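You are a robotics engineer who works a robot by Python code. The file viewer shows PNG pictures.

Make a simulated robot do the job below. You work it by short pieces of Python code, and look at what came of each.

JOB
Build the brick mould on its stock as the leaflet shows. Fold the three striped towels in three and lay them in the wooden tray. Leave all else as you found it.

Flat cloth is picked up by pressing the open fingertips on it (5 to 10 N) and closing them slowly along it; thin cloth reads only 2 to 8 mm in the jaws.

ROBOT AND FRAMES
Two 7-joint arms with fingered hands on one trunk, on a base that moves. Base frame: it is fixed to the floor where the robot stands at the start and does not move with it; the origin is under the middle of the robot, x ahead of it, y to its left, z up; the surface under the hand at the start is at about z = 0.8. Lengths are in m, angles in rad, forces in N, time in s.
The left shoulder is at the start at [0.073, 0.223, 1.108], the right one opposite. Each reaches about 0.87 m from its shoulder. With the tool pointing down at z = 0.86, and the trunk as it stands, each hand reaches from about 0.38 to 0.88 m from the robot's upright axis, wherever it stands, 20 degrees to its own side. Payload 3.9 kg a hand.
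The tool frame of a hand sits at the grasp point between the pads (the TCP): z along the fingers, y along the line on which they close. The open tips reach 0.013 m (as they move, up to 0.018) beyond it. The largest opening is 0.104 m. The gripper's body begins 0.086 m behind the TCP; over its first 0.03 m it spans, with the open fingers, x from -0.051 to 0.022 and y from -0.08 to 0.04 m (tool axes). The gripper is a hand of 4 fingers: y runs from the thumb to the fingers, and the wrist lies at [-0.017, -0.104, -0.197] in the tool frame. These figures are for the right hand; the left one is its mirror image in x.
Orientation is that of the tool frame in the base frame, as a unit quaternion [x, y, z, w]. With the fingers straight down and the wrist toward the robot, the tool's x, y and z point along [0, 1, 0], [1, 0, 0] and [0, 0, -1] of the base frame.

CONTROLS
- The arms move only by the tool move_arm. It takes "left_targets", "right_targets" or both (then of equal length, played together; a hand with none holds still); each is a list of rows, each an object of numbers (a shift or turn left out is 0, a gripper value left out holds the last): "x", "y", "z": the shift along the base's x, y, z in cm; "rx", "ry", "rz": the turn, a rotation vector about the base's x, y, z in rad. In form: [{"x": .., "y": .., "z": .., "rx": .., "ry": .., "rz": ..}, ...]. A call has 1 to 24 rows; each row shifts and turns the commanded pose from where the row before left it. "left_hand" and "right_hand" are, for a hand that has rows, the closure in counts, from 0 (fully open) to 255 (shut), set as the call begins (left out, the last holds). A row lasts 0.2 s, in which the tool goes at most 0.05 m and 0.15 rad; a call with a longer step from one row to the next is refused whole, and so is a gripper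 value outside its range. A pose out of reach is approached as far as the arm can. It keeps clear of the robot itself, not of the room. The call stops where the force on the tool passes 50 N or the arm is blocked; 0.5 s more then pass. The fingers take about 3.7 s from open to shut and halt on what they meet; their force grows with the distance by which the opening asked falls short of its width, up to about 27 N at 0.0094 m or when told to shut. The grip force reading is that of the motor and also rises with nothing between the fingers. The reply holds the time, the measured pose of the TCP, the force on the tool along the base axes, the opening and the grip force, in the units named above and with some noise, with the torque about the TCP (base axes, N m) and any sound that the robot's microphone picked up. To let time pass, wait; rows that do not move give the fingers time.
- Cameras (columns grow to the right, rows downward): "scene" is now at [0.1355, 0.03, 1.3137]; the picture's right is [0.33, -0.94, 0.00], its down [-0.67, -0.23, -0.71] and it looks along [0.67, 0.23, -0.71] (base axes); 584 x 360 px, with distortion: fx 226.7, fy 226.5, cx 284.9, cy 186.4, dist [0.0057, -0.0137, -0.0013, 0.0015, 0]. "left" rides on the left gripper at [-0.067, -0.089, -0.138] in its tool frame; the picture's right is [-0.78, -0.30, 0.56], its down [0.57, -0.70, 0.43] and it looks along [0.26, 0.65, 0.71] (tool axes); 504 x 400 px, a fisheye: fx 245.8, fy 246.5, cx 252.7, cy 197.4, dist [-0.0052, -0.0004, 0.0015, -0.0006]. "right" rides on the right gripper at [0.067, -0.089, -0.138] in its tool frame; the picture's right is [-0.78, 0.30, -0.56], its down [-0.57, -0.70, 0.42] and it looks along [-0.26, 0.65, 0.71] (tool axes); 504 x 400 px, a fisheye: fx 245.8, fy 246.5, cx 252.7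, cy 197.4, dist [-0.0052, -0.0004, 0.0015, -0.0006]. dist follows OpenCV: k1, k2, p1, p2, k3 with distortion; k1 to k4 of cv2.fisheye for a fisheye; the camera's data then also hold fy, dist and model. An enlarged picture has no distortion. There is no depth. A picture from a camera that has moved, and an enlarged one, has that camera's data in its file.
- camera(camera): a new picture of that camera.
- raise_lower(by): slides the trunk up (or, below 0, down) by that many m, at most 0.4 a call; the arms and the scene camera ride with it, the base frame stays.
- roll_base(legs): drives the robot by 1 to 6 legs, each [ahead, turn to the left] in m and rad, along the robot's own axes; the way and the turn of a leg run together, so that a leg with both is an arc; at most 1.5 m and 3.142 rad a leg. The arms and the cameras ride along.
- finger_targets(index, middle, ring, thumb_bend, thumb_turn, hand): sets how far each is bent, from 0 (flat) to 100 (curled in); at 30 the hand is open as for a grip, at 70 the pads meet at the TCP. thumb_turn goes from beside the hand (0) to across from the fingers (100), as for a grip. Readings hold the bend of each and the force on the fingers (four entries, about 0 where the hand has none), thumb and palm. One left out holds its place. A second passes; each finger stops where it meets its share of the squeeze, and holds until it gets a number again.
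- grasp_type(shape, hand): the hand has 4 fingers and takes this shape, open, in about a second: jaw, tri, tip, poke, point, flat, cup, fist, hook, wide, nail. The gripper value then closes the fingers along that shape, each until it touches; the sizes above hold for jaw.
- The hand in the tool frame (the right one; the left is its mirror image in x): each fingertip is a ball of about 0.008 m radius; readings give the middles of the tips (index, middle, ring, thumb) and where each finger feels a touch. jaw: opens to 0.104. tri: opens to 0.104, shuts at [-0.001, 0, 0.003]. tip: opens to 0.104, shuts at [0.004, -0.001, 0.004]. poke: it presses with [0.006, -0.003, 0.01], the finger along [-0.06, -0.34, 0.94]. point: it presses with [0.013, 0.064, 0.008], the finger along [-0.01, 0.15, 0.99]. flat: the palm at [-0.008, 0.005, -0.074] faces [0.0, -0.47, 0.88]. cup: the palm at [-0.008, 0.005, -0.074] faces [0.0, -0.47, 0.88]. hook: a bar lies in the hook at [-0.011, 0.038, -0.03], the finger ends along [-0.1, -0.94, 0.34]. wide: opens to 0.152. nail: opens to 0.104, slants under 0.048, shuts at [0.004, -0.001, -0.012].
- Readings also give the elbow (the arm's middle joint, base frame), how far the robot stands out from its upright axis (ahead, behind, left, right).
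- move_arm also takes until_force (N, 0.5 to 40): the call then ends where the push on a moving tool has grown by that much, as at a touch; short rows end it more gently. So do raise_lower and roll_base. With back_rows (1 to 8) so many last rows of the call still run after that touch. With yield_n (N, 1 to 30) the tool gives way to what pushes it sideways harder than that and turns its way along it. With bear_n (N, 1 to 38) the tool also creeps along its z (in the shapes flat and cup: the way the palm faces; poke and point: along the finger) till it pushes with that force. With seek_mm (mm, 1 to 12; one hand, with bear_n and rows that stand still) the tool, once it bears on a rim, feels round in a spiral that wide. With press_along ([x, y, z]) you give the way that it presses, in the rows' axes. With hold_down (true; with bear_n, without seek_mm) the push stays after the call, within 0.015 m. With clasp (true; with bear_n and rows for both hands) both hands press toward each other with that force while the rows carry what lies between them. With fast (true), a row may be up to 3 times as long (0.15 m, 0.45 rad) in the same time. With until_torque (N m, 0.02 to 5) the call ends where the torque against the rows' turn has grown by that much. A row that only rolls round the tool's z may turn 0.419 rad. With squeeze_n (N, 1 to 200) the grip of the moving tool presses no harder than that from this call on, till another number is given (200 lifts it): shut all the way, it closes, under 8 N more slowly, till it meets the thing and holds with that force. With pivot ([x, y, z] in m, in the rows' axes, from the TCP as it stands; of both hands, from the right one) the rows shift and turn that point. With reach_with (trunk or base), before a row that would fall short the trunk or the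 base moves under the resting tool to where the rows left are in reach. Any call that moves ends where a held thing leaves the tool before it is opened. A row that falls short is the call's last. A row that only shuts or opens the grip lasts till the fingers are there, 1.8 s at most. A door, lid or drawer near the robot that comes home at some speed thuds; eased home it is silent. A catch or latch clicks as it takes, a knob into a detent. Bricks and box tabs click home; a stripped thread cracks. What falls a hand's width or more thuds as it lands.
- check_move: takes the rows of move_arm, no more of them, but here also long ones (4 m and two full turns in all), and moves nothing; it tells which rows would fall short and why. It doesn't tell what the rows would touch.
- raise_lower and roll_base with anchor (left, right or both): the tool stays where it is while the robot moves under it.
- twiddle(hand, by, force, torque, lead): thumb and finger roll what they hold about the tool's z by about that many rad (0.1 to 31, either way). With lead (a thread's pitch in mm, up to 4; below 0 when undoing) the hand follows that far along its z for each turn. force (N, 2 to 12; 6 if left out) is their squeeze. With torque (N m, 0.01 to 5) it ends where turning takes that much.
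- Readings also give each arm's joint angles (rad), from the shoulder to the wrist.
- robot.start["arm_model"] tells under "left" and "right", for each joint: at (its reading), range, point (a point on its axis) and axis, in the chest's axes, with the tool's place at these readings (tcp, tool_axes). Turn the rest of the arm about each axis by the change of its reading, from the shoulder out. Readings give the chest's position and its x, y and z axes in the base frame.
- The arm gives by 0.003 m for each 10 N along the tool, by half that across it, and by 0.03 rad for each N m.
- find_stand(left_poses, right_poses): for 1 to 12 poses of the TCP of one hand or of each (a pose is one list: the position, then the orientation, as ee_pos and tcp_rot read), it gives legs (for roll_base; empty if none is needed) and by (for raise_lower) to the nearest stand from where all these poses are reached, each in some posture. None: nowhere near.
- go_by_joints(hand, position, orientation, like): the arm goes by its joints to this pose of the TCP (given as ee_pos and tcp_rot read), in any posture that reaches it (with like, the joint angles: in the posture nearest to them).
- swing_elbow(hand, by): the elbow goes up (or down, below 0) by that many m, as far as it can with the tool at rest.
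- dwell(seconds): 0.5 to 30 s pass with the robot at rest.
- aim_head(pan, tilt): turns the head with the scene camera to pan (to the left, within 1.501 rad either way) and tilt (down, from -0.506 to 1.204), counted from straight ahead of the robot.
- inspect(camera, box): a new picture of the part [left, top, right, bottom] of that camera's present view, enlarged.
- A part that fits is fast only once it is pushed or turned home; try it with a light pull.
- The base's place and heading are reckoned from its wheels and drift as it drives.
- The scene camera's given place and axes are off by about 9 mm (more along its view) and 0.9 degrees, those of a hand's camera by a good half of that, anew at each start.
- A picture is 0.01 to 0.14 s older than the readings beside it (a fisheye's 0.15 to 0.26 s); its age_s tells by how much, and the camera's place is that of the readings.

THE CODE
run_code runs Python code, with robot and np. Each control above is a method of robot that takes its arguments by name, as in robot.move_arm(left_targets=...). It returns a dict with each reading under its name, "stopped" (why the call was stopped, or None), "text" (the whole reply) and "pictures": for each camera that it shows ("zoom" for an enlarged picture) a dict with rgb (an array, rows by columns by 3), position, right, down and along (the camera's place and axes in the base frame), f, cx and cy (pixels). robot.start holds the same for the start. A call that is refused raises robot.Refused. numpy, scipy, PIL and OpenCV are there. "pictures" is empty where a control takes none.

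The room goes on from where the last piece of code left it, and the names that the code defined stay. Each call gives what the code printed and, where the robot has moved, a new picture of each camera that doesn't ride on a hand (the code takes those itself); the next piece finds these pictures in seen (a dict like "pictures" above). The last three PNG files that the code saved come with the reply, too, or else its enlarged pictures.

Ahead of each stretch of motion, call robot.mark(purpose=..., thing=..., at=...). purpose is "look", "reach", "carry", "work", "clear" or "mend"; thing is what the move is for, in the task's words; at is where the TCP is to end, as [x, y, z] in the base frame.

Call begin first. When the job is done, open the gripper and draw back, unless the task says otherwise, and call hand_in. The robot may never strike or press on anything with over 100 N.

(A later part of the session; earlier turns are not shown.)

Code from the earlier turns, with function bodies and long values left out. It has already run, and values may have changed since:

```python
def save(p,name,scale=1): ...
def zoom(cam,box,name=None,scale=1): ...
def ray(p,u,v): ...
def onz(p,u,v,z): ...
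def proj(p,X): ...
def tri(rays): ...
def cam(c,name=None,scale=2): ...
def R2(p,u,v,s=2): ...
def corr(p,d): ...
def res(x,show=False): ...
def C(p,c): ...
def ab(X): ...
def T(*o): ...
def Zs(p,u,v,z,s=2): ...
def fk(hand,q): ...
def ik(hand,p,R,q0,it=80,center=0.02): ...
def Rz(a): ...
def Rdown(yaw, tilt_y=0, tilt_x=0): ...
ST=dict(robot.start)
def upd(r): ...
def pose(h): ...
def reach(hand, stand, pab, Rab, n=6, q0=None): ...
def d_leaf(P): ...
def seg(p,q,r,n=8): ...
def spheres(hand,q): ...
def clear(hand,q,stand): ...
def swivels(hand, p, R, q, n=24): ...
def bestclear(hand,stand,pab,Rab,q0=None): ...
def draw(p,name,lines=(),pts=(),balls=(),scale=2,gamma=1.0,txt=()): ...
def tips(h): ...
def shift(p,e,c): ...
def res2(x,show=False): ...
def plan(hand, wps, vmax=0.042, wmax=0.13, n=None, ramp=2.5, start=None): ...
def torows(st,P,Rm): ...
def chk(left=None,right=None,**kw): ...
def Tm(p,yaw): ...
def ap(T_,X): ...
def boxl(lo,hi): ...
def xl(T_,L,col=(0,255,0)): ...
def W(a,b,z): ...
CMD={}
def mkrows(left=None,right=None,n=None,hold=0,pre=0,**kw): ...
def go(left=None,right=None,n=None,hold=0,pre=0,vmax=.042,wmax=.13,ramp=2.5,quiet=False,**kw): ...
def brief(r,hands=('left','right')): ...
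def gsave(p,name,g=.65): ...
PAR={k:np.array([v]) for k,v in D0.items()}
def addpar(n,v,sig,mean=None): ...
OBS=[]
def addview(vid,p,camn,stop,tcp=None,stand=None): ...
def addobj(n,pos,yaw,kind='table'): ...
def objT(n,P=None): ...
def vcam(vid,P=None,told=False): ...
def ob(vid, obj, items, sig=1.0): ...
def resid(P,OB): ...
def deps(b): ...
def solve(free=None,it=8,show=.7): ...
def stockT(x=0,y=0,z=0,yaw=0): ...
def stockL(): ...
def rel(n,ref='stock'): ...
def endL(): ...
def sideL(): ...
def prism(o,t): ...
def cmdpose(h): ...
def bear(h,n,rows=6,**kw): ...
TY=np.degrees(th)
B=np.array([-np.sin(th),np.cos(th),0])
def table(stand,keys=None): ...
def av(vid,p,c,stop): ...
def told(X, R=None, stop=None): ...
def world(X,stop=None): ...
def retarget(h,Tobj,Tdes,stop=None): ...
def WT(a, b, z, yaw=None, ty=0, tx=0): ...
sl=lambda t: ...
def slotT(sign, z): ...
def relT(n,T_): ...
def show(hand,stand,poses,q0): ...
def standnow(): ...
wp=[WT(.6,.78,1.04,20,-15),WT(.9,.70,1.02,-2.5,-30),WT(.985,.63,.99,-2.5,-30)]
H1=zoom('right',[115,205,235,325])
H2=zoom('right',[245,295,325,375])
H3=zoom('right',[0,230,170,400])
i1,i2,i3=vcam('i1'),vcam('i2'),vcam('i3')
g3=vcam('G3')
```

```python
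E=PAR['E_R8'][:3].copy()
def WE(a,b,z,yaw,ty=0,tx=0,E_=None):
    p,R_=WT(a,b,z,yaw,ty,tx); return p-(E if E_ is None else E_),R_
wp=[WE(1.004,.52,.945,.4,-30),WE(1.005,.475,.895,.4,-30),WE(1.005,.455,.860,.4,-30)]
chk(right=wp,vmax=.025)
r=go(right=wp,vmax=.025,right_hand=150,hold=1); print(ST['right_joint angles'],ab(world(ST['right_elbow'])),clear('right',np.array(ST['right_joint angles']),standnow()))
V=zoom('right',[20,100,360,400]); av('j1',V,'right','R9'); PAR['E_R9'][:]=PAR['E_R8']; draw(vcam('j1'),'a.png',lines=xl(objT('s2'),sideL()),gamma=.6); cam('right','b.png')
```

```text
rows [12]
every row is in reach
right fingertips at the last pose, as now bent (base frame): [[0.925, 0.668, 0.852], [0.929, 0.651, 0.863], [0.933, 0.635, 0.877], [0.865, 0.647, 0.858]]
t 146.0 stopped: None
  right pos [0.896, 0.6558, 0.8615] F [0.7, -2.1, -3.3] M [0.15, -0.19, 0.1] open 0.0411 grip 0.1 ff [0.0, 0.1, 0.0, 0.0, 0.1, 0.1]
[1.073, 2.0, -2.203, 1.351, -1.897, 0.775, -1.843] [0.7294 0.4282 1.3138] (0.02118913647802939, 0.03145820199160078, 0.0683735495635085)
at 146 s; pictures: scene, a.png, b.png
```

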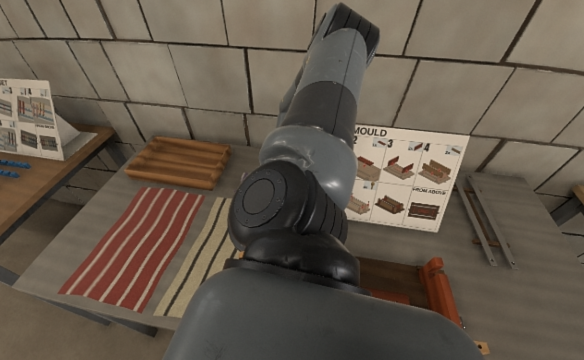

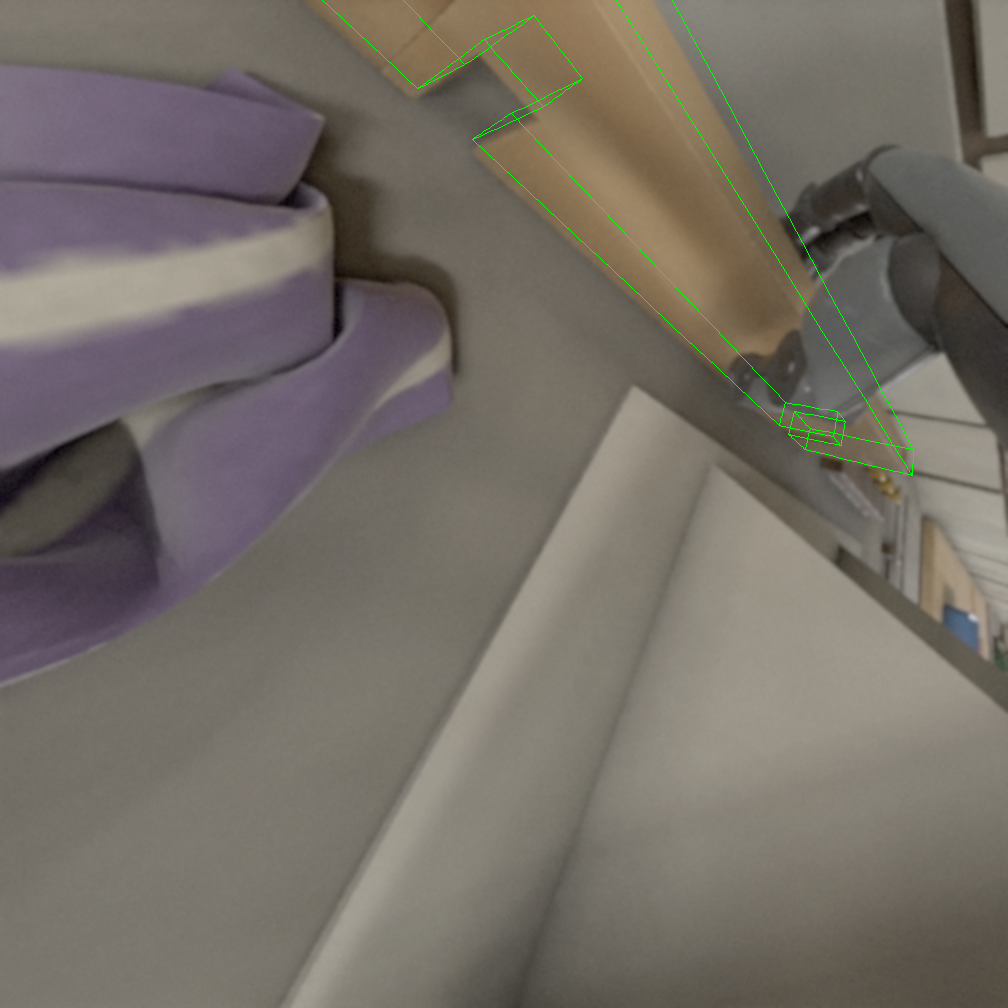

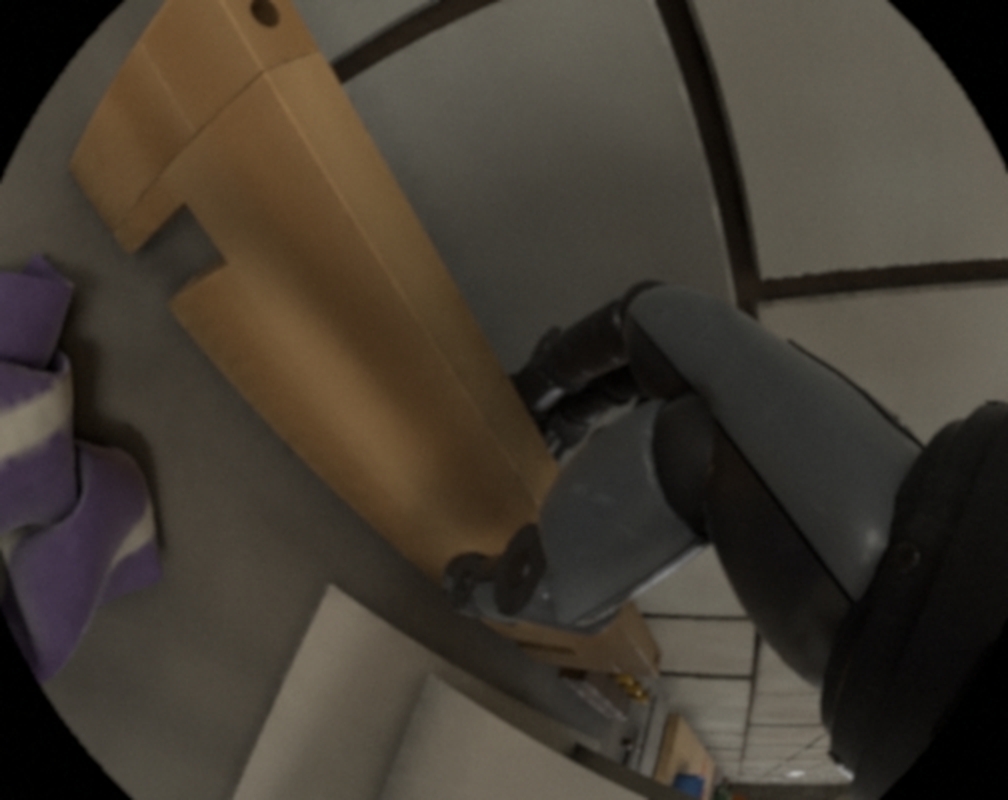

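```python
x,Rc=cmdpose('right')
r=upd(robot.move_arm(right_targets=[dict(z=0.)]*3,right_hand=255,squeeze_n=200)); brief(r,['right'])
robot.mark(purpose='carry',thing='second side board out from behind the leaflet, to the back slots',at=[float(v) for v in WT(.62,.70,1.0)])
wp=[WE(1.005,.458,.875,.4,-30),WE(1.005,.50,.90,.4,-30)]
r=go(right=wp,vmax=.012,hold=1)
V=zoom('right',[20,0,360,400]); av('j2',V,'right','R9'); t_,R_=objT('s2'); draw(vcam('j2'),'a.png',lines=xl((t_+.045*B+[0,0,.04],R_),sideL()),gamma=.6)
wp=[WE(1.0,.62,.96,.4,-30),WE(.985,.70,.985,.4,-30),WE(.9,.715,1.0,.4,-30),WE(.62,.70,1.0,0,-30)]
chk(right=wp,vmax=.032)
```

```text
t 148.4 stopped: None
  right pos [0.8961, 0.6561, 0.8614] F [1.6, 0.3, -0.1] M [0.16, -0.19, 0.14] open 0.0081 grip 27.0 ff [18.3, 6.6, 4.2, 0.0, 27.9, 0.0]
  > right_mean force: [1.22, -1.58, -3.0]
  > right_touch: [[0.0083, 0.0072, 0.0052], [-0.0112, 0.0072, 0.0033], [-0.0311, 0.0074, 0.0014], [-0.0007, -0.0112, 0.0033]]
t 150.4 stopped: None
  right pos [0.8867, 0.6995, 0.9003] F [0.8, -2.3, -7.3] M [0.23, -0.18, 0.11] open 0.0081 grip 26.8 ff [17.5, 5.5, 3.5, 0.1, 26.7, 0.1]
  > right_touch: [[0.0083, 0.0075, 0.005], [-0.0103, 0.0072, 0.0034], [-0.0305, 0.006, -0.0001], [0.0002, -0.0109, 0.0028]]
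rows [21]
every row is in reach
right fingertips at the last pose, as now bent (base frame): [[0.479, 0.821, 0.993], [0.483, 0.806, 1.004], [0.485, 0.791, 1.016], [0.453, 0.809, 0.998]]
at 150 s; pictures: scene, a.png
```

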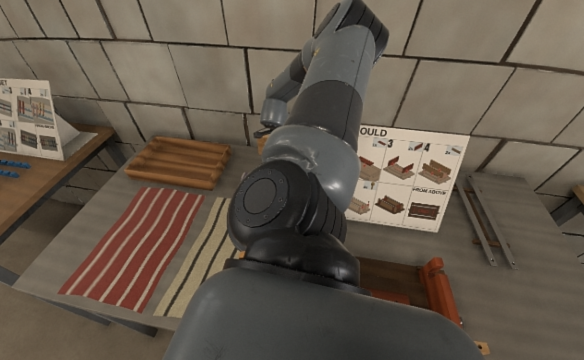

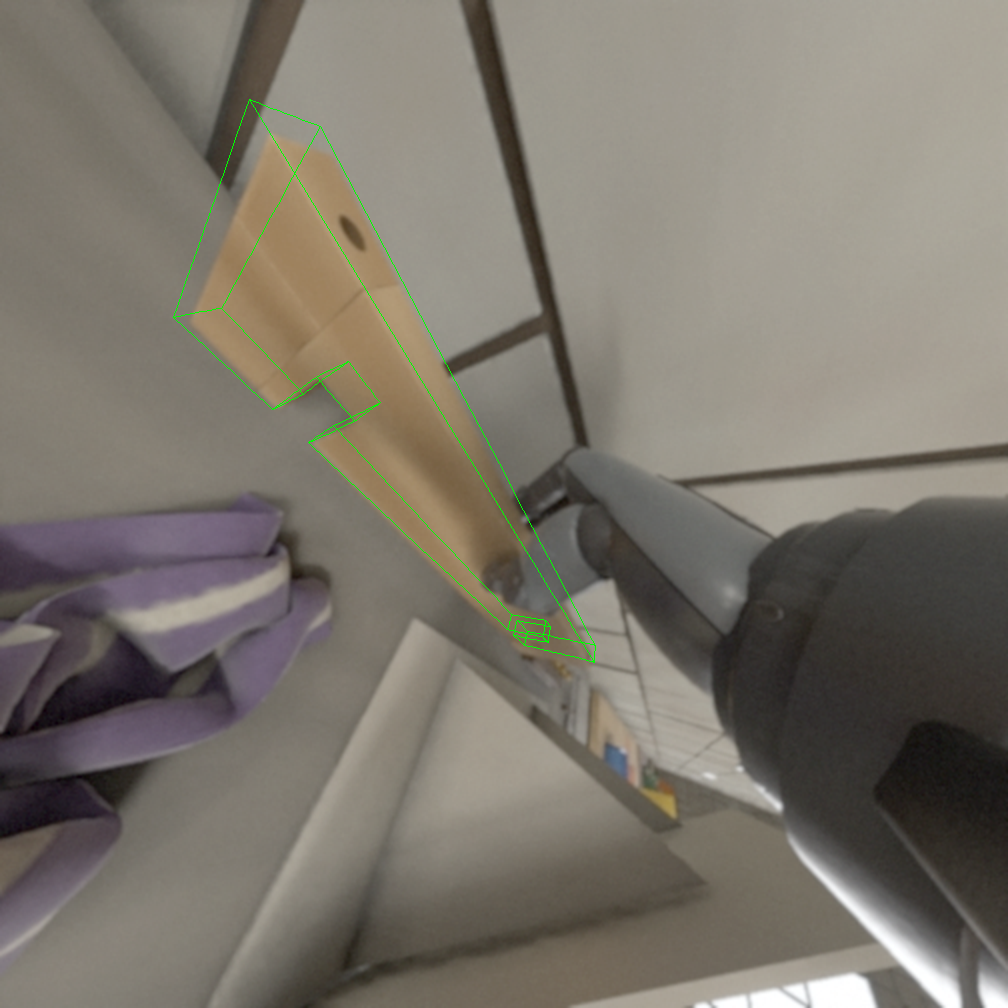

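```python
r=go(right=wp,vmax=.032); print(ST['right_joint angles'],ab(world(ST['right_elbow'])))
cam('right','a.png')
st=standnow(); print(st)
for hd in(87,70,55,35):
    show('right',(.21,-.044,hd,.12),[((.62,.27,1.0),Rdown(0,-30)),((.591,.276,.98),Rdown(0,-30)),((.591,.276,.885),Rdown(0,-30))],np.array(ST['right_joint angles']))
```

```text
t 155.1 stopped: None
  right pos [0.4683, 0.8139, 1.0011] F [0.5, -2.0, -7.2] M [0.19, -0.21, 0.11] open 0.007 grip 27.3 ff [17.1, 5.8, 3.3, 0.1, 26.6, 0.0]
  > right_touch: [[0.008, 0.0077, 0.0045], [-0.0114, 0.0066, 0.0038], [-0.0302, 0.0062, -0.0002], [-0.0001, -0.0115, 0.0036]]
[1.47, 1.651, -1.677, 2.059, -1.742, 1.963, -1.15] [0.7197 0.5414 1.314 ]
(np.float64(0.22584148224161366), np.float64(0.3866473732850896), np.float64(87.13532244598471), 0.11840000000000006)
right (0.21, -0.044, 87, 0.12): [m0.09 c0.196 q[1.6, 1.7, -1.8, 2.0, -1.8, 1.9, -1.2]] [m0.13 c0.186 q[1.6, 1.5, -1.9, 2.0, -1.7, 1.9, -1.1]] [m0.29 c0.091 q[1.4, 1.4, -1.9, 1.9, -1.8, 1.7, -1.0]] 
right (0.21, -0.044, 70, 0.12): [m0.23 c0.196 q[1.9, 1.1, -2.0, 1.8, -1.6, 1.8, -1.2]] [m0.26 c0.186 q[1.8, 1.0, -2.0, 1.8, -1.5, 1.8, -1.1]] [m0.34 c0.091 q[1.6, 0.9, -2.0, 1.6, -1.7, 1.7, -1.1]] 
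right (0.21, -0.044, 55, 0.12): [m0.3 c0.196 q[1.9, 0.7, -2.0, 1.5, -1.5, 1.7, -1.3]] [m0.31 c0.186 q[1.9, 0.6, -2.0, 1.5, -1.5, 1.7, -1.3]] [m0.37 c0.091 q[1.7, 0.5, -2.0, 1.4, -1.6, 1.6, -1.2]] 
right (0.21, -0.044, 35, 0.12): [m0.32 c0.196 q[2.0, 0.2, -2.0, 1.1, -1.5, 1.7, -1.6]] [m0.32 c0.186 q[2.0, 0.1, -2.0, 1.1, -1.4, 1.7, -1.5]] [m0.34 c0.091 q[1.7, -0.0, -1.9, 0.9, -1.6, 1.7, -1.5]]
at 155 s; pictures: scene, a.png
```

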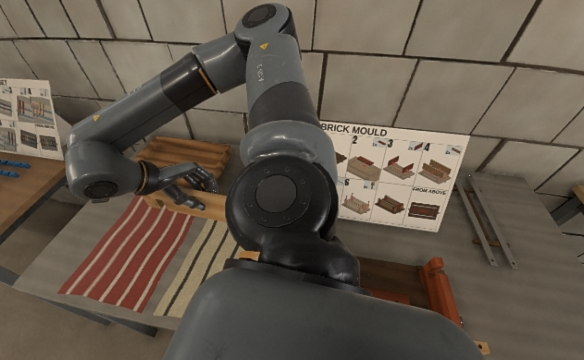

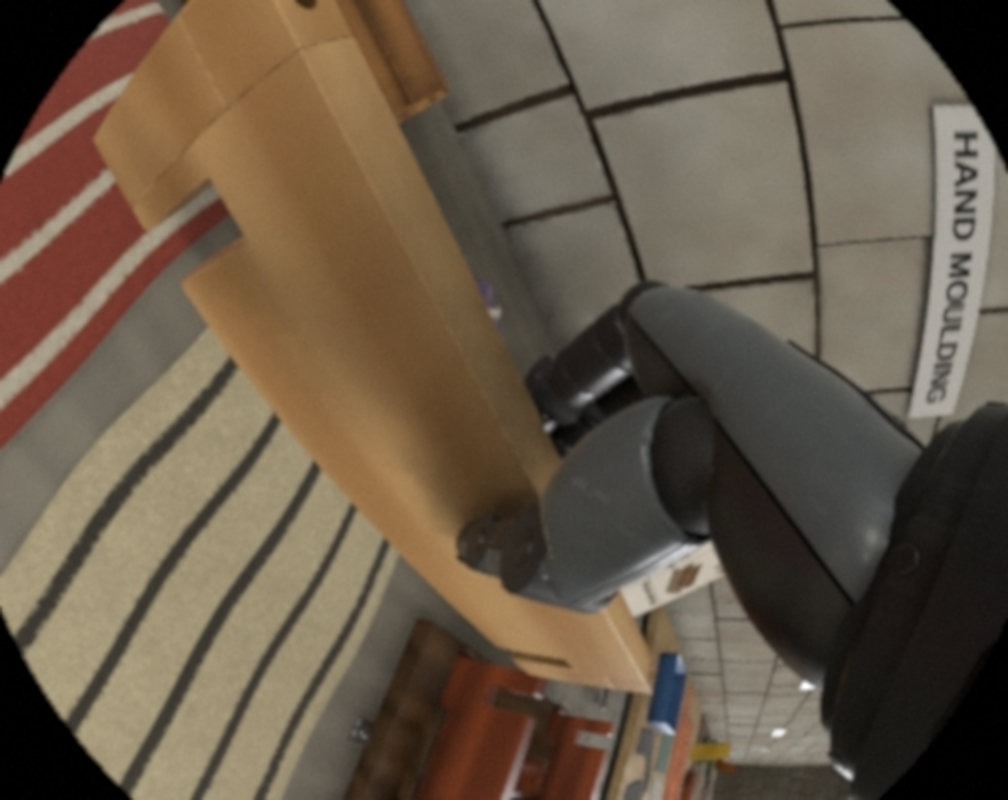

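```python
q_=np.array([1.7,.8,-1.9,1.5,-1.8,1.5,-1.2])
def marg(hand,stand,poses,q0):
    o=[]
    for p,R_ in poses:
        b=reach(hand,stand,p,R_,n=1,q0=q0)
        o.append('none' if not b else f'{b[0]:.2f}/e{b[1][3]:.1f}/c{min(clear(hand,b[1],stand)):.2f}')
    return o
for hd in(35,45,55):
    st=(.205,-.044,hd,.12); print(hd)
    print('  bars',marg('right',st,[((.864,-.086,.825),Rdown(-90)),((.864,-.142,.825),Rdown(-90)),((.864,-.086,.825),Rdown(90)),((.443,.261,.92),Rdown(0)),((.591,.261,.92),Rdown(0))],q_))
    print('  block',marg('right',st,[((1.019,.045,.815),Rdown(0,30)),((1.019,.045,.815),Rdown(0,45)),((1.019,-.13,.815),Rdown(0,30))],q_))
    for yw,ty in((0,0),(0,20),(20,0),(40,0)):
        print('  pins',yw,ty,marg('right',st,[((1.019,b,.84),Rdown(yw,ty)) for b in(-.16,-.03)]+[((a,b,.95),Rdown(yw,ty)) for a in(.443,.591) for b in(.088,.434)],q_))
```

```text
35
  bars ['0.48/e1.2/c-0.01', '0.51/e1.3/c0.03', '0.02/e1.3/c0.04', '0.48/e1.6/c0.13', '0.65/e1.6/c0.13']
  block ['0.40/e0.8/c0.01', '0.49/e0.7/c-0.00', '0.27/e0.9/c0.01']
  pins 0 0 ['0.63/e1.1/c0.02', '0.88/e1.0/c0.02', '0.24/e2.3/c0.16', '0.09/e0.7/c0.16', '0.23/e2.3/c0.16', '0.31/e0.7/c0.16']
  pins 0 20 ['0.06/e1.0/c0.02', '0.58/e1.0/c0.02', '0.06/e2.5/c0.15', '0.29/e1.1/c0.15', 'none', '0.54/e1.1/c0.15']
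  pins 20 0 ['none', '0.18/e0.9/c0.01', '0.11/e2.4/c0.16', '0.25/e1.0/c0.16', '0.11/e2.4/c0.16', '0.48/e0.9/c0.16']
  pins 40 0 ['none', 'none', 'none', '0.38/e1.2/c0.16', '0.05/e2.5/c0.16', '0.61/e1.1/c0.16']
45
  bars ['0.51/e1.3/c-0.01', '0.56/e1.4/c0.03', 'none', '0.58/e1.8/c0.13', '0.60/e1.8/c0.13']
  block ['0.26/e1.0/c0.01', '0.66/e0.9/c-0.00', '0.43/e1.0/c0.01']
  pins 0 0 ['0.64/e1.2/c0.02', '0.95/e1.1/c0.02', '0.15/e2.4/c0.16', '0.34/e0.9/c0.16', '0.09/e2.4/c0.16', '0.59/e1.0/c0.16']
  pins 0 20 ['0.05/e1.1/c0.02', '0.60/e1.1/c0.02', 'none', '0.49/e1.3/c0.15', 'none', '0.75/e1.3/c0.15']
  pins 20 0 ['none', '0.23/e1.1/c0.01', '0.03/e2.5/c0.16', '0.47/e1.2/c0.16', 'none', '0.75/e1.2/c0.16']
  pins 40 0 ['none', 'none', 'none', '0.60/e1.3/c0.16', 'none', '0.83/e1.3/c0.16']
55
  bars ['0.58/e1.4/c-0.01', '0.66/e1.5/c0.03', 'none', '0.56/e1.9/c0.13', '0.54/e1.9/c0.13']
  block ['0.48/e1.1/c0.01', '0.81/e1.0/c-0.00', '0.56/e1.0/c0.01']
  pins 0 0 ['0.54/e1.2/c0.02', '0.92/e1.2/c0.02', '0.05/e2.5/c0.16', '0.49/e1.2/c0.16', 'none', '0.56/e1.2/c0.16']
  pins 0 20 ['0.28/e1.2/c0.02', 'none', 'none', '0.64/e1.5/c0.15', 'none', '0.73/e1.5/c0.15']
  pins 20 0 ['none', '0.18/e1.2/c0.01', 'none', '0.63/e1.4/c0.16', 'none', '0.72/e1.4/c0.16']
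  pins 40 0 ['0.14/e1.0/c0.01', 'none', 'none', '0.78/e1.5/c0.16', 'none', '0.83/e1.5/c0.16']
at 155 s; pictures: none, as the robot has not moved
```

```python
robot.mark(purpose='carry',thing='second side board to the back slots of the end boards',at=[float(v) for v in WT(.591,.276,.98)])
r=upd(robot.roll_base(legs=[[-0.425,0.0]])); print(r['stopped'],standnow(),ab(world(ST['right_ee_pos'])))
if not r['stopped']:
    r=upd(robot.roll_base(legs=[[0.0,np.radians(40-standnow()[2])]],anchor='right')); CMD.clear(); brief(r,['right']); print(standnow(),ab(world(ST['right_ee_pos'])))
    r=upd(robot.aim_head(pan=-0.5,tilt=1.05))
    cam('scene','a.png'); cam('right','b.png')
```

```text
None (np.float64(0.20427690556221778), np.float64(-0.047509313905881256), np.float64(87.53639290257628), 0.11880000000000002) [0.5979 0.2701 1.0013]
t 165.4 stopped: None
  right pos [0.5299, 0.394, 1.0007] F [-1.0, -2.1, -5.9] M [0.26, -0.26, 0.17] open 0.0067 grip 27.0 ff [17.7, 5.8, 2.6, 0.0, 26.2, 0.0]
  > right_touch: [[0.0079, 0.0078, 0.005], [-0.0107, 0.0065, 0.0038], [-0.0297, 0.007, 0.0001], [-0.0014, -0.012, 0.0023]]
(np.float64(0.20519882695894973), np.float64(-0.047501507610486556), np.float64(40.66844526087494), 0.11880000000000002) [0.5946 0.276  1.0007]
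at 167 s; pictures: scene, a.png, b.png
```

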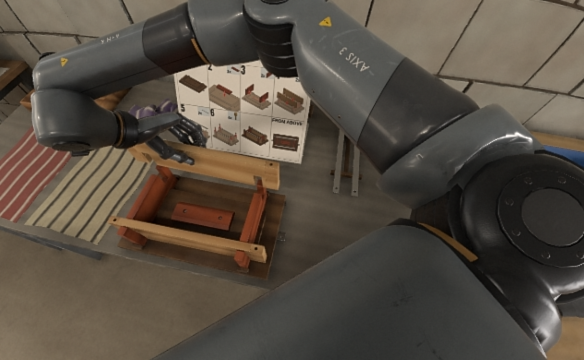

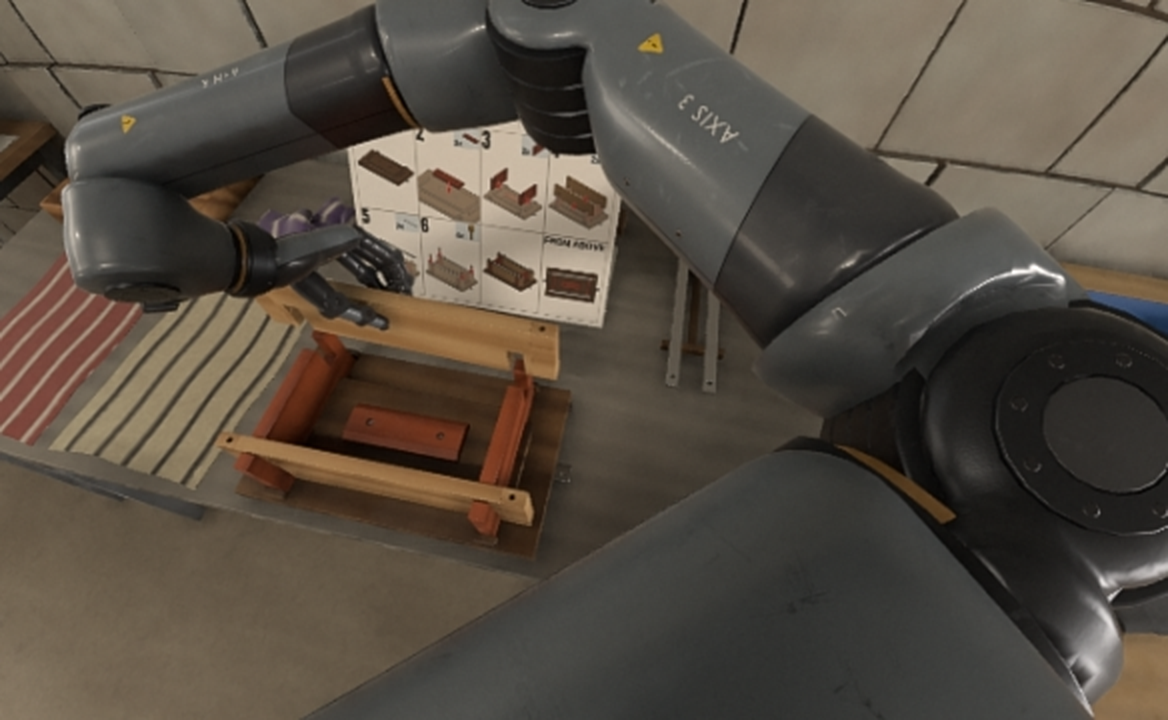

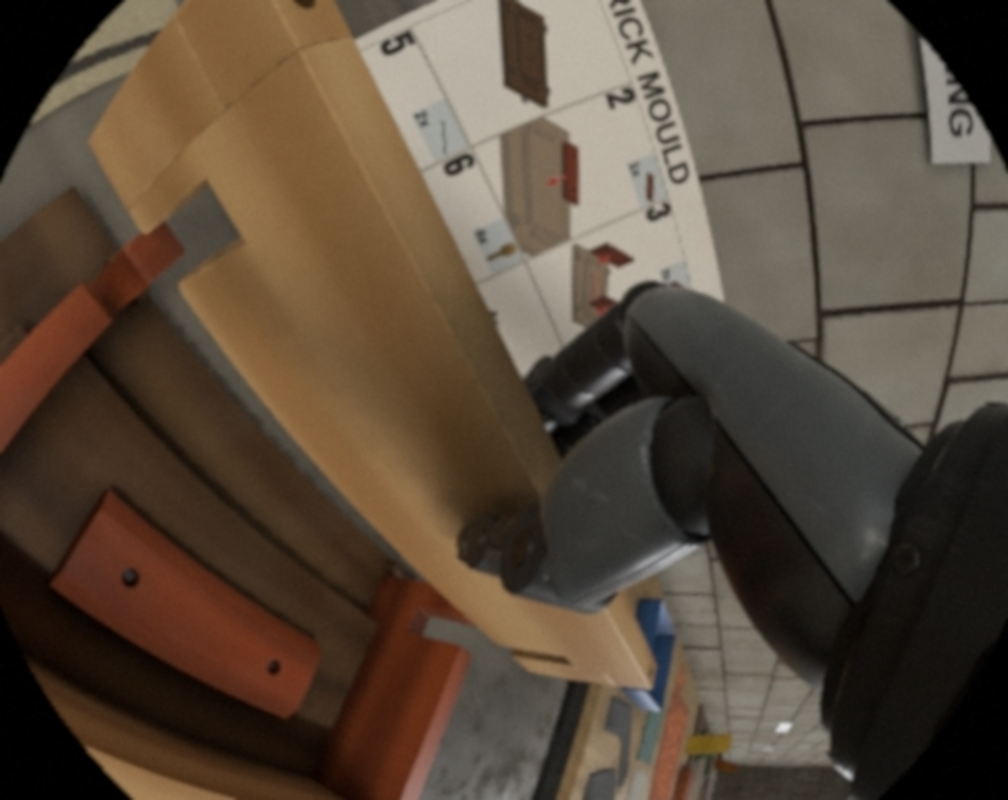

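```python
STAND='3'; addpar('B_3',PAR['B_2'].copy(),[.02,.02,.03])
H1=zoom('right',[20,0,185,190]); H2=zoom('right',[170,260,345,375]); H1s=zoom('scene',[100,135,300,285])
gsave(H1,'a.png');gsave(H2,'b.png');gsave(H1s,'c.png')
```

```text
at 167 s; pictures: a.png, b.png, c.png
```

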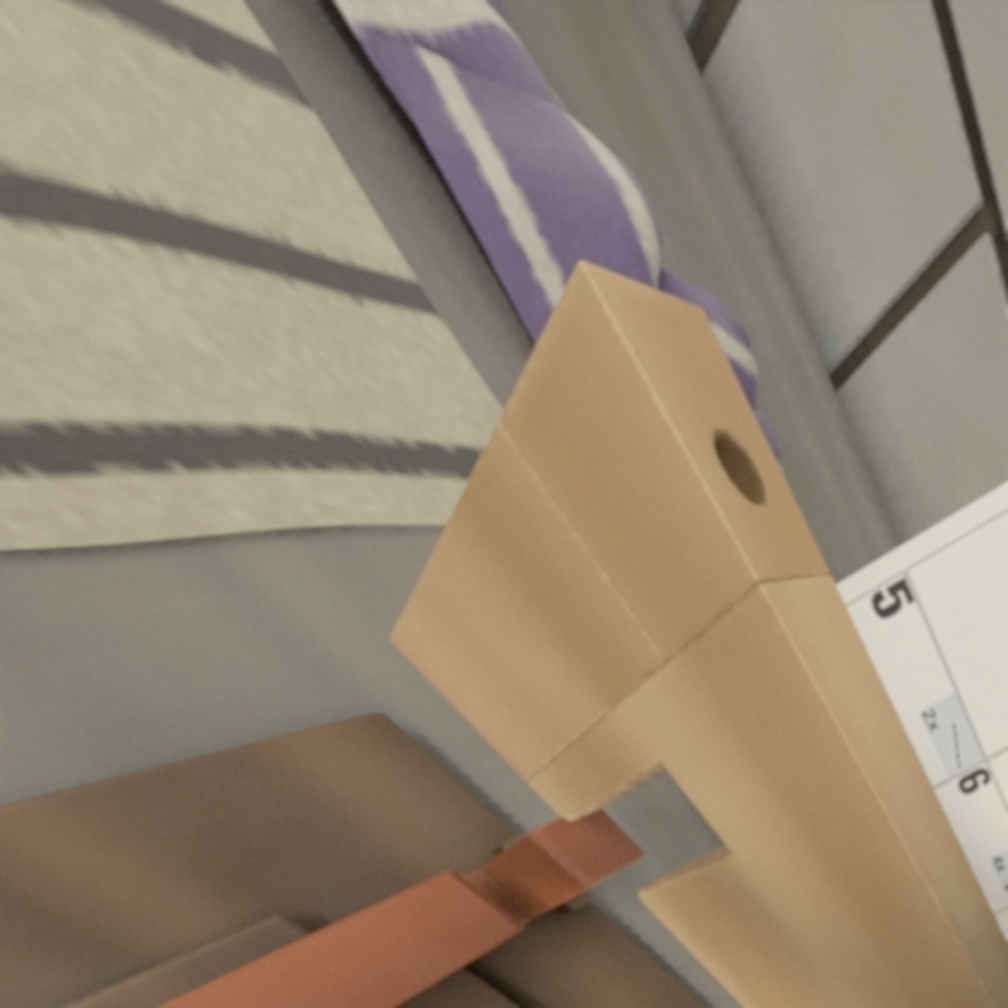

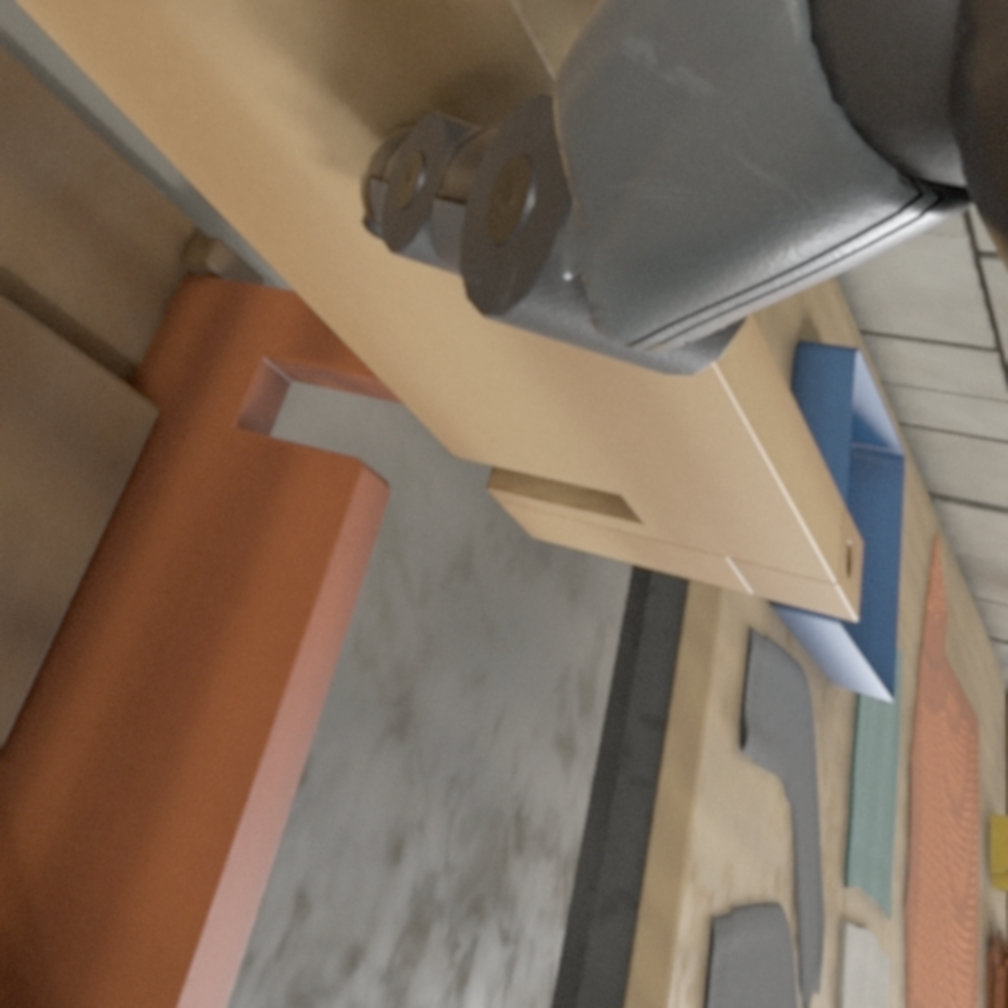

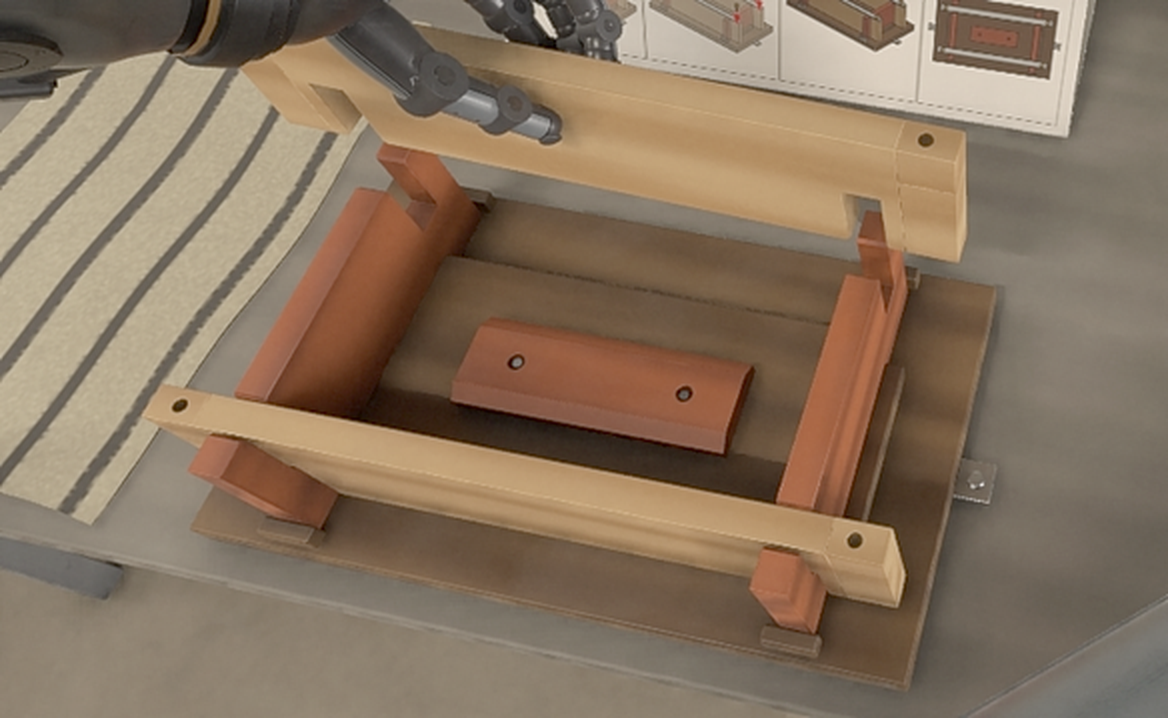

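```python
H3s=zoom('scene',[235,152,290,210]); H4s=zoom('scene',[120,140,190,195])
gsave(H3s,'a.png');gsave(H4s,'b.png')
```

```text
at 167 s; pictures: a.png, b.png
```

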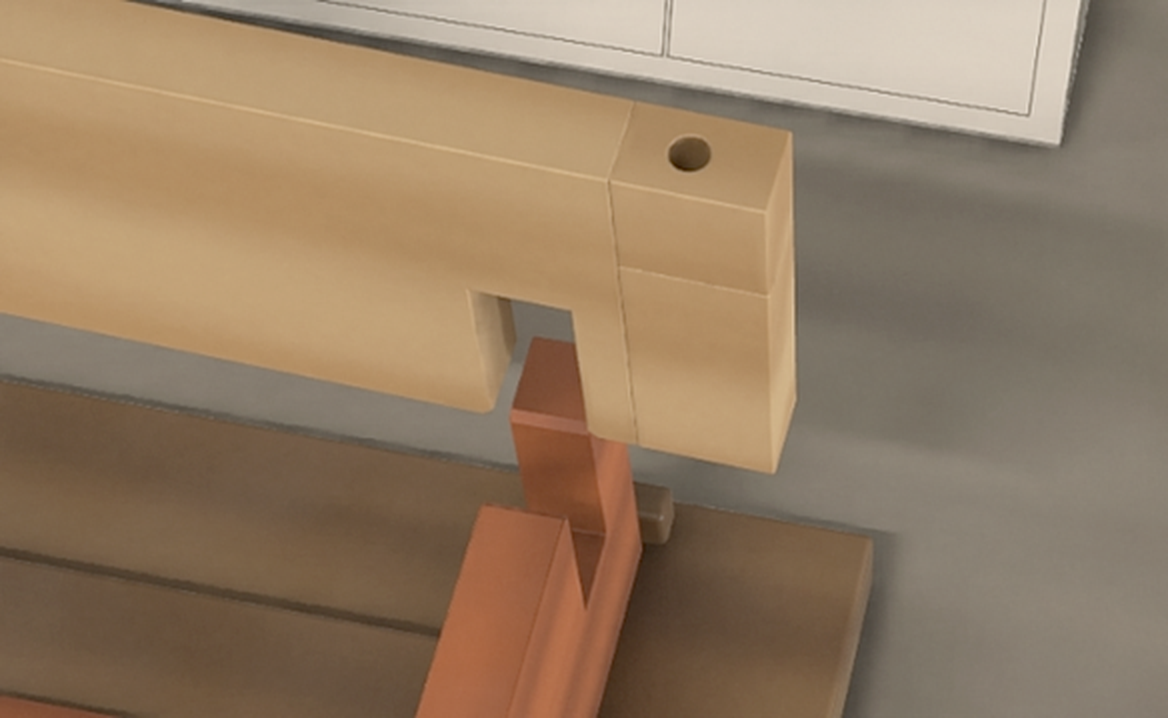

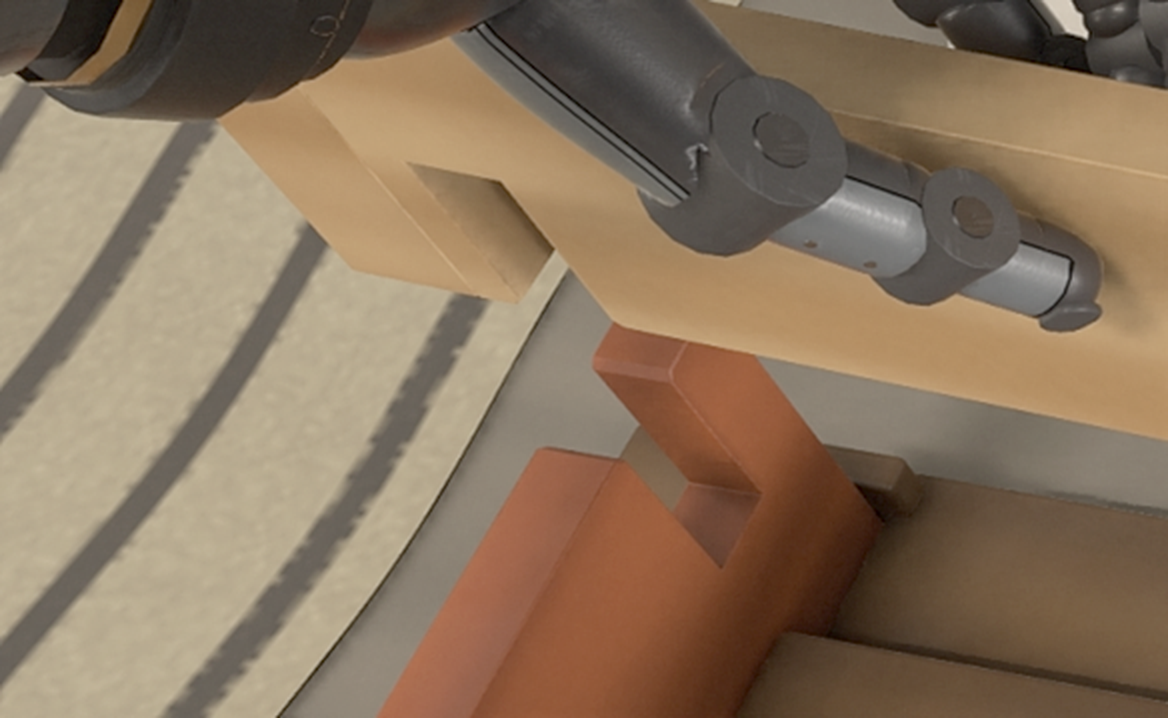

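```python
av('k1',H1,'right','R10');av('k2',H2,'right','R10');av('k1s',H1s,'scene','S4');av('k3s',H3s,'scene','S4');av('k4s',H4s,'scene','S4')
for n,y_ in(('eL2',.1415),('eR2',-.1413)):
    t=stockT(y=y_,z=.0209)[0]; addpar('O_'+n,[*t,0,0,np.radians(TY)],[1,1,.0005,.002,.002,3])
addobj('s2H',slotT(1,.14)[0],TY+90,'free')
ob('K3','eL2',{'-eL,eT,eH':(135,504),'-eL,-eT,eH':(171,511),'eO,-eT,eD':(408,184),'eI,-eT,eD':(393,211)}); ob('K3','eR2',{'eL,eT,eH':(872,149),'eL,-eT,eH':(905,151),'-eL,eT,eH':(771,570),'-eL,-eT,eH':(812,575),'eI,-eT,eD':(903,254)})
ob('k1','s2H',{'gS,0,gH':(740,468),'gL,gT,gH':(583,259),'gL,-gT,gH':(702,309),'gL,gT,0':(389,637),'gO,gT,gD':(661,763),'gI,gT,gD':(727,849)},1)
ob('k1','eL2',{'eL,-eT,eH':(644,853),'eL,eT,eH':(601,808)}); ob('k1','stock',{'sW,sL,sH':(381,712)})
ob('k2','s2H',{'-gL,gT,gH':(859,622),'-gL,gT,0':(531,536),'-gO,gT,gD':(644,523),'-gI,gT,gD':(622,494),'-gS,0,gH':(849,560)},.7)
ob('k2','eR2',{'eO,eT,eD':(266,358),'eI,eT,eD':(236,427),'eO,-eT,eD':(290,380),'eL,eT,0':(186,277)},.7); ob('k2','stock',{'pW,-pL,pH':(159,410)})
ob('k1s','stock',{'0,dS,dH':(517,362),'0,-dS,dH':(685,394),'0,-sy,sZ':(976,479),'sW,-sL,sH':(997,286)}); ob('k1s','sFr',{'gS,0,gH':(180,405),'-gS,0,gH':(854,540)},.7)
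ob('k1s','eL2',{'-eL,eT,eH':(189,469),'-eL,-eT,eH':(219,477)}); ob('k1s','eR2',{'-eL,eT,eH':(750,586),'-eL,-eT,eH':(786,595)})
ob('k3s','s2H',{'-gS,0,gH':(689,153),'-gL,-gT,gH':(792,132),'-gL,gT,gH':(765,211),'-gL,gT,0':(774,473),'-gI,gT,gD':(467,289),'-gO,gT,gD':(572,311)},.7)
ob('k3s','eR2',{'eL,eT,eH':(534,336),'eI,-eT,eD':(585,608),'eO,-eT,eD':(605,535)},.7)
ob('k4s','s2H',{'gO,gT,gD':(404,162),'gI,gT,gD':(499,181),'gL,gT,0':(351,267)},.7)
ob('k4s','eL2',{'eO,-eT,eD':(762,493),'eI,-eT,eD':(722,567),'eO,eT,eD':(689,482),'eL,-eT,0':(884,522)},.7); ob('k4s','stock',{'pW,pL,pH':(788,632)})
solve(show=2.0,it=12)
def slotT(sign,z):
    m=(PAR['eI'][0]+PAR['eO'][0])/2; L=ap(objT('eL2'),[sign*m,0,.06]); R_=ap(objT('eR2'),[sign*m,0,.06]); d=L-R_; c=(L+R_)/2
    return np.array([c[0],c[1],.8+z]),Rz(np.arctan2(d[1],d[0]))
print(relT('s2H',slotT(1,.14)),PAR['E_R10'],PAR['B_3'],rel('eL2'),rel('eR2'),rel('sFr'))
def vres(vs,t=.0006): print([(b['v'],b['o'],b['e'],round(d*1000,1)) for b,d in zip(OBS,resid(PAR,OBS)[1]) if b['v'] in vs and d>t])
vres(('k1','k2','k1s','k3s','k4s'))
```

```text
n 548 rms mm 0.59 [('H1s', 'stock', '-sW,-sL,sH', np.float64(2.0)), ('G1', 'stock', '-pW,-pL,pH', np.float64(2.2)), ('tmp', 's2', 'gL,gT,0', np.float64(3.0))]
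(array([-4.5, -8.9, -4.1]), array([-1.76, -0.67, -0.03])) [ 0.0001 -0.0017 -0.001  -0.0006  0.0004 -0.0016] [-0.0029  0.0058 -0.0177] (array([ -0.9, 141.2,  21.1]), array([ 0.15, -0.06,  0.02])) (array([  -0.2, -141.6,   21.5]), array([ 0.08,  0.07, -0.04])) (array([-74.1,  -1.1,  20.8]), array([90.3 ,  0.08, -0.26]))
[('k1', 's2H', 'gI,gT,gD', np.float64(0.6)), ('k1', 'eL2', 'eL,eT,eH', np.float64(1.8)), ('k2', 's2H', '-gL,gT,0', np.float64(0.7)), ('k2', 'eR2', 'eO,-eT,eD', np.float64(1.3)), ('k1s', 'stock', 'sW,-sL,sH', np.float64(0.8)), ('k1s', 'eL2', '-eL,eT,eH', np.float64(0.6)), ('k1s', 'eR2', '-eL,eT,eH', np.float64(0.7)), ('k3s', 's2H', '-gI,gT,gD', np.float64(0.6)), ('k4s', 'stock', 'pW,pL,pH', np.float64(1.1))]
at 167 s; pictures: none, as the robot has not moved
```

```python
xa,Ra=retarget('right',objT('s2H'),slotT(1,.116),'R10')
r=go(right=[(xa+[0,0,.008],Ra),(xa,Ra)],n=4,quiet=True)
robot.mark(purpose='work',thing='second side board down into the slots',at=[float(xa[0]),float(xa[1]),float(xa[2]-.095)])
r=go(right=[(xa-[0,0,.044],Ra)],vmax=.005,ramp=1,until_force=4)
H1=zoom('right',[0,40,165,230]); H3s=zoom('scene',[235,165,290,220]); H4s=zoom('scene',[125,150,195,205])
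gsave(H1,'a.png');gsave(H3s,'b.png');gsave(H4s,'c.png')
```

```text
t 171.4 stopped: None
  right pos [0.5196, 0.3963, 0.9365] F [0.3, -0.2, -4.1] M [0.08, 0.04, 0.01] open 0.0074 grip 26.8 ff [17.8, 6.5, 2.9, 0.0, 27.0, 0.1]
  > right_touch: [[0.008, 0.0075, 0.0056], [-0.0108, 0.0078, 0.004], [-0.0295, 0.0074, 0.0003], [0.0, -0.0112, 0.0032]]
at 171 s; pictures: scene, a.png, b.png, c.png
```

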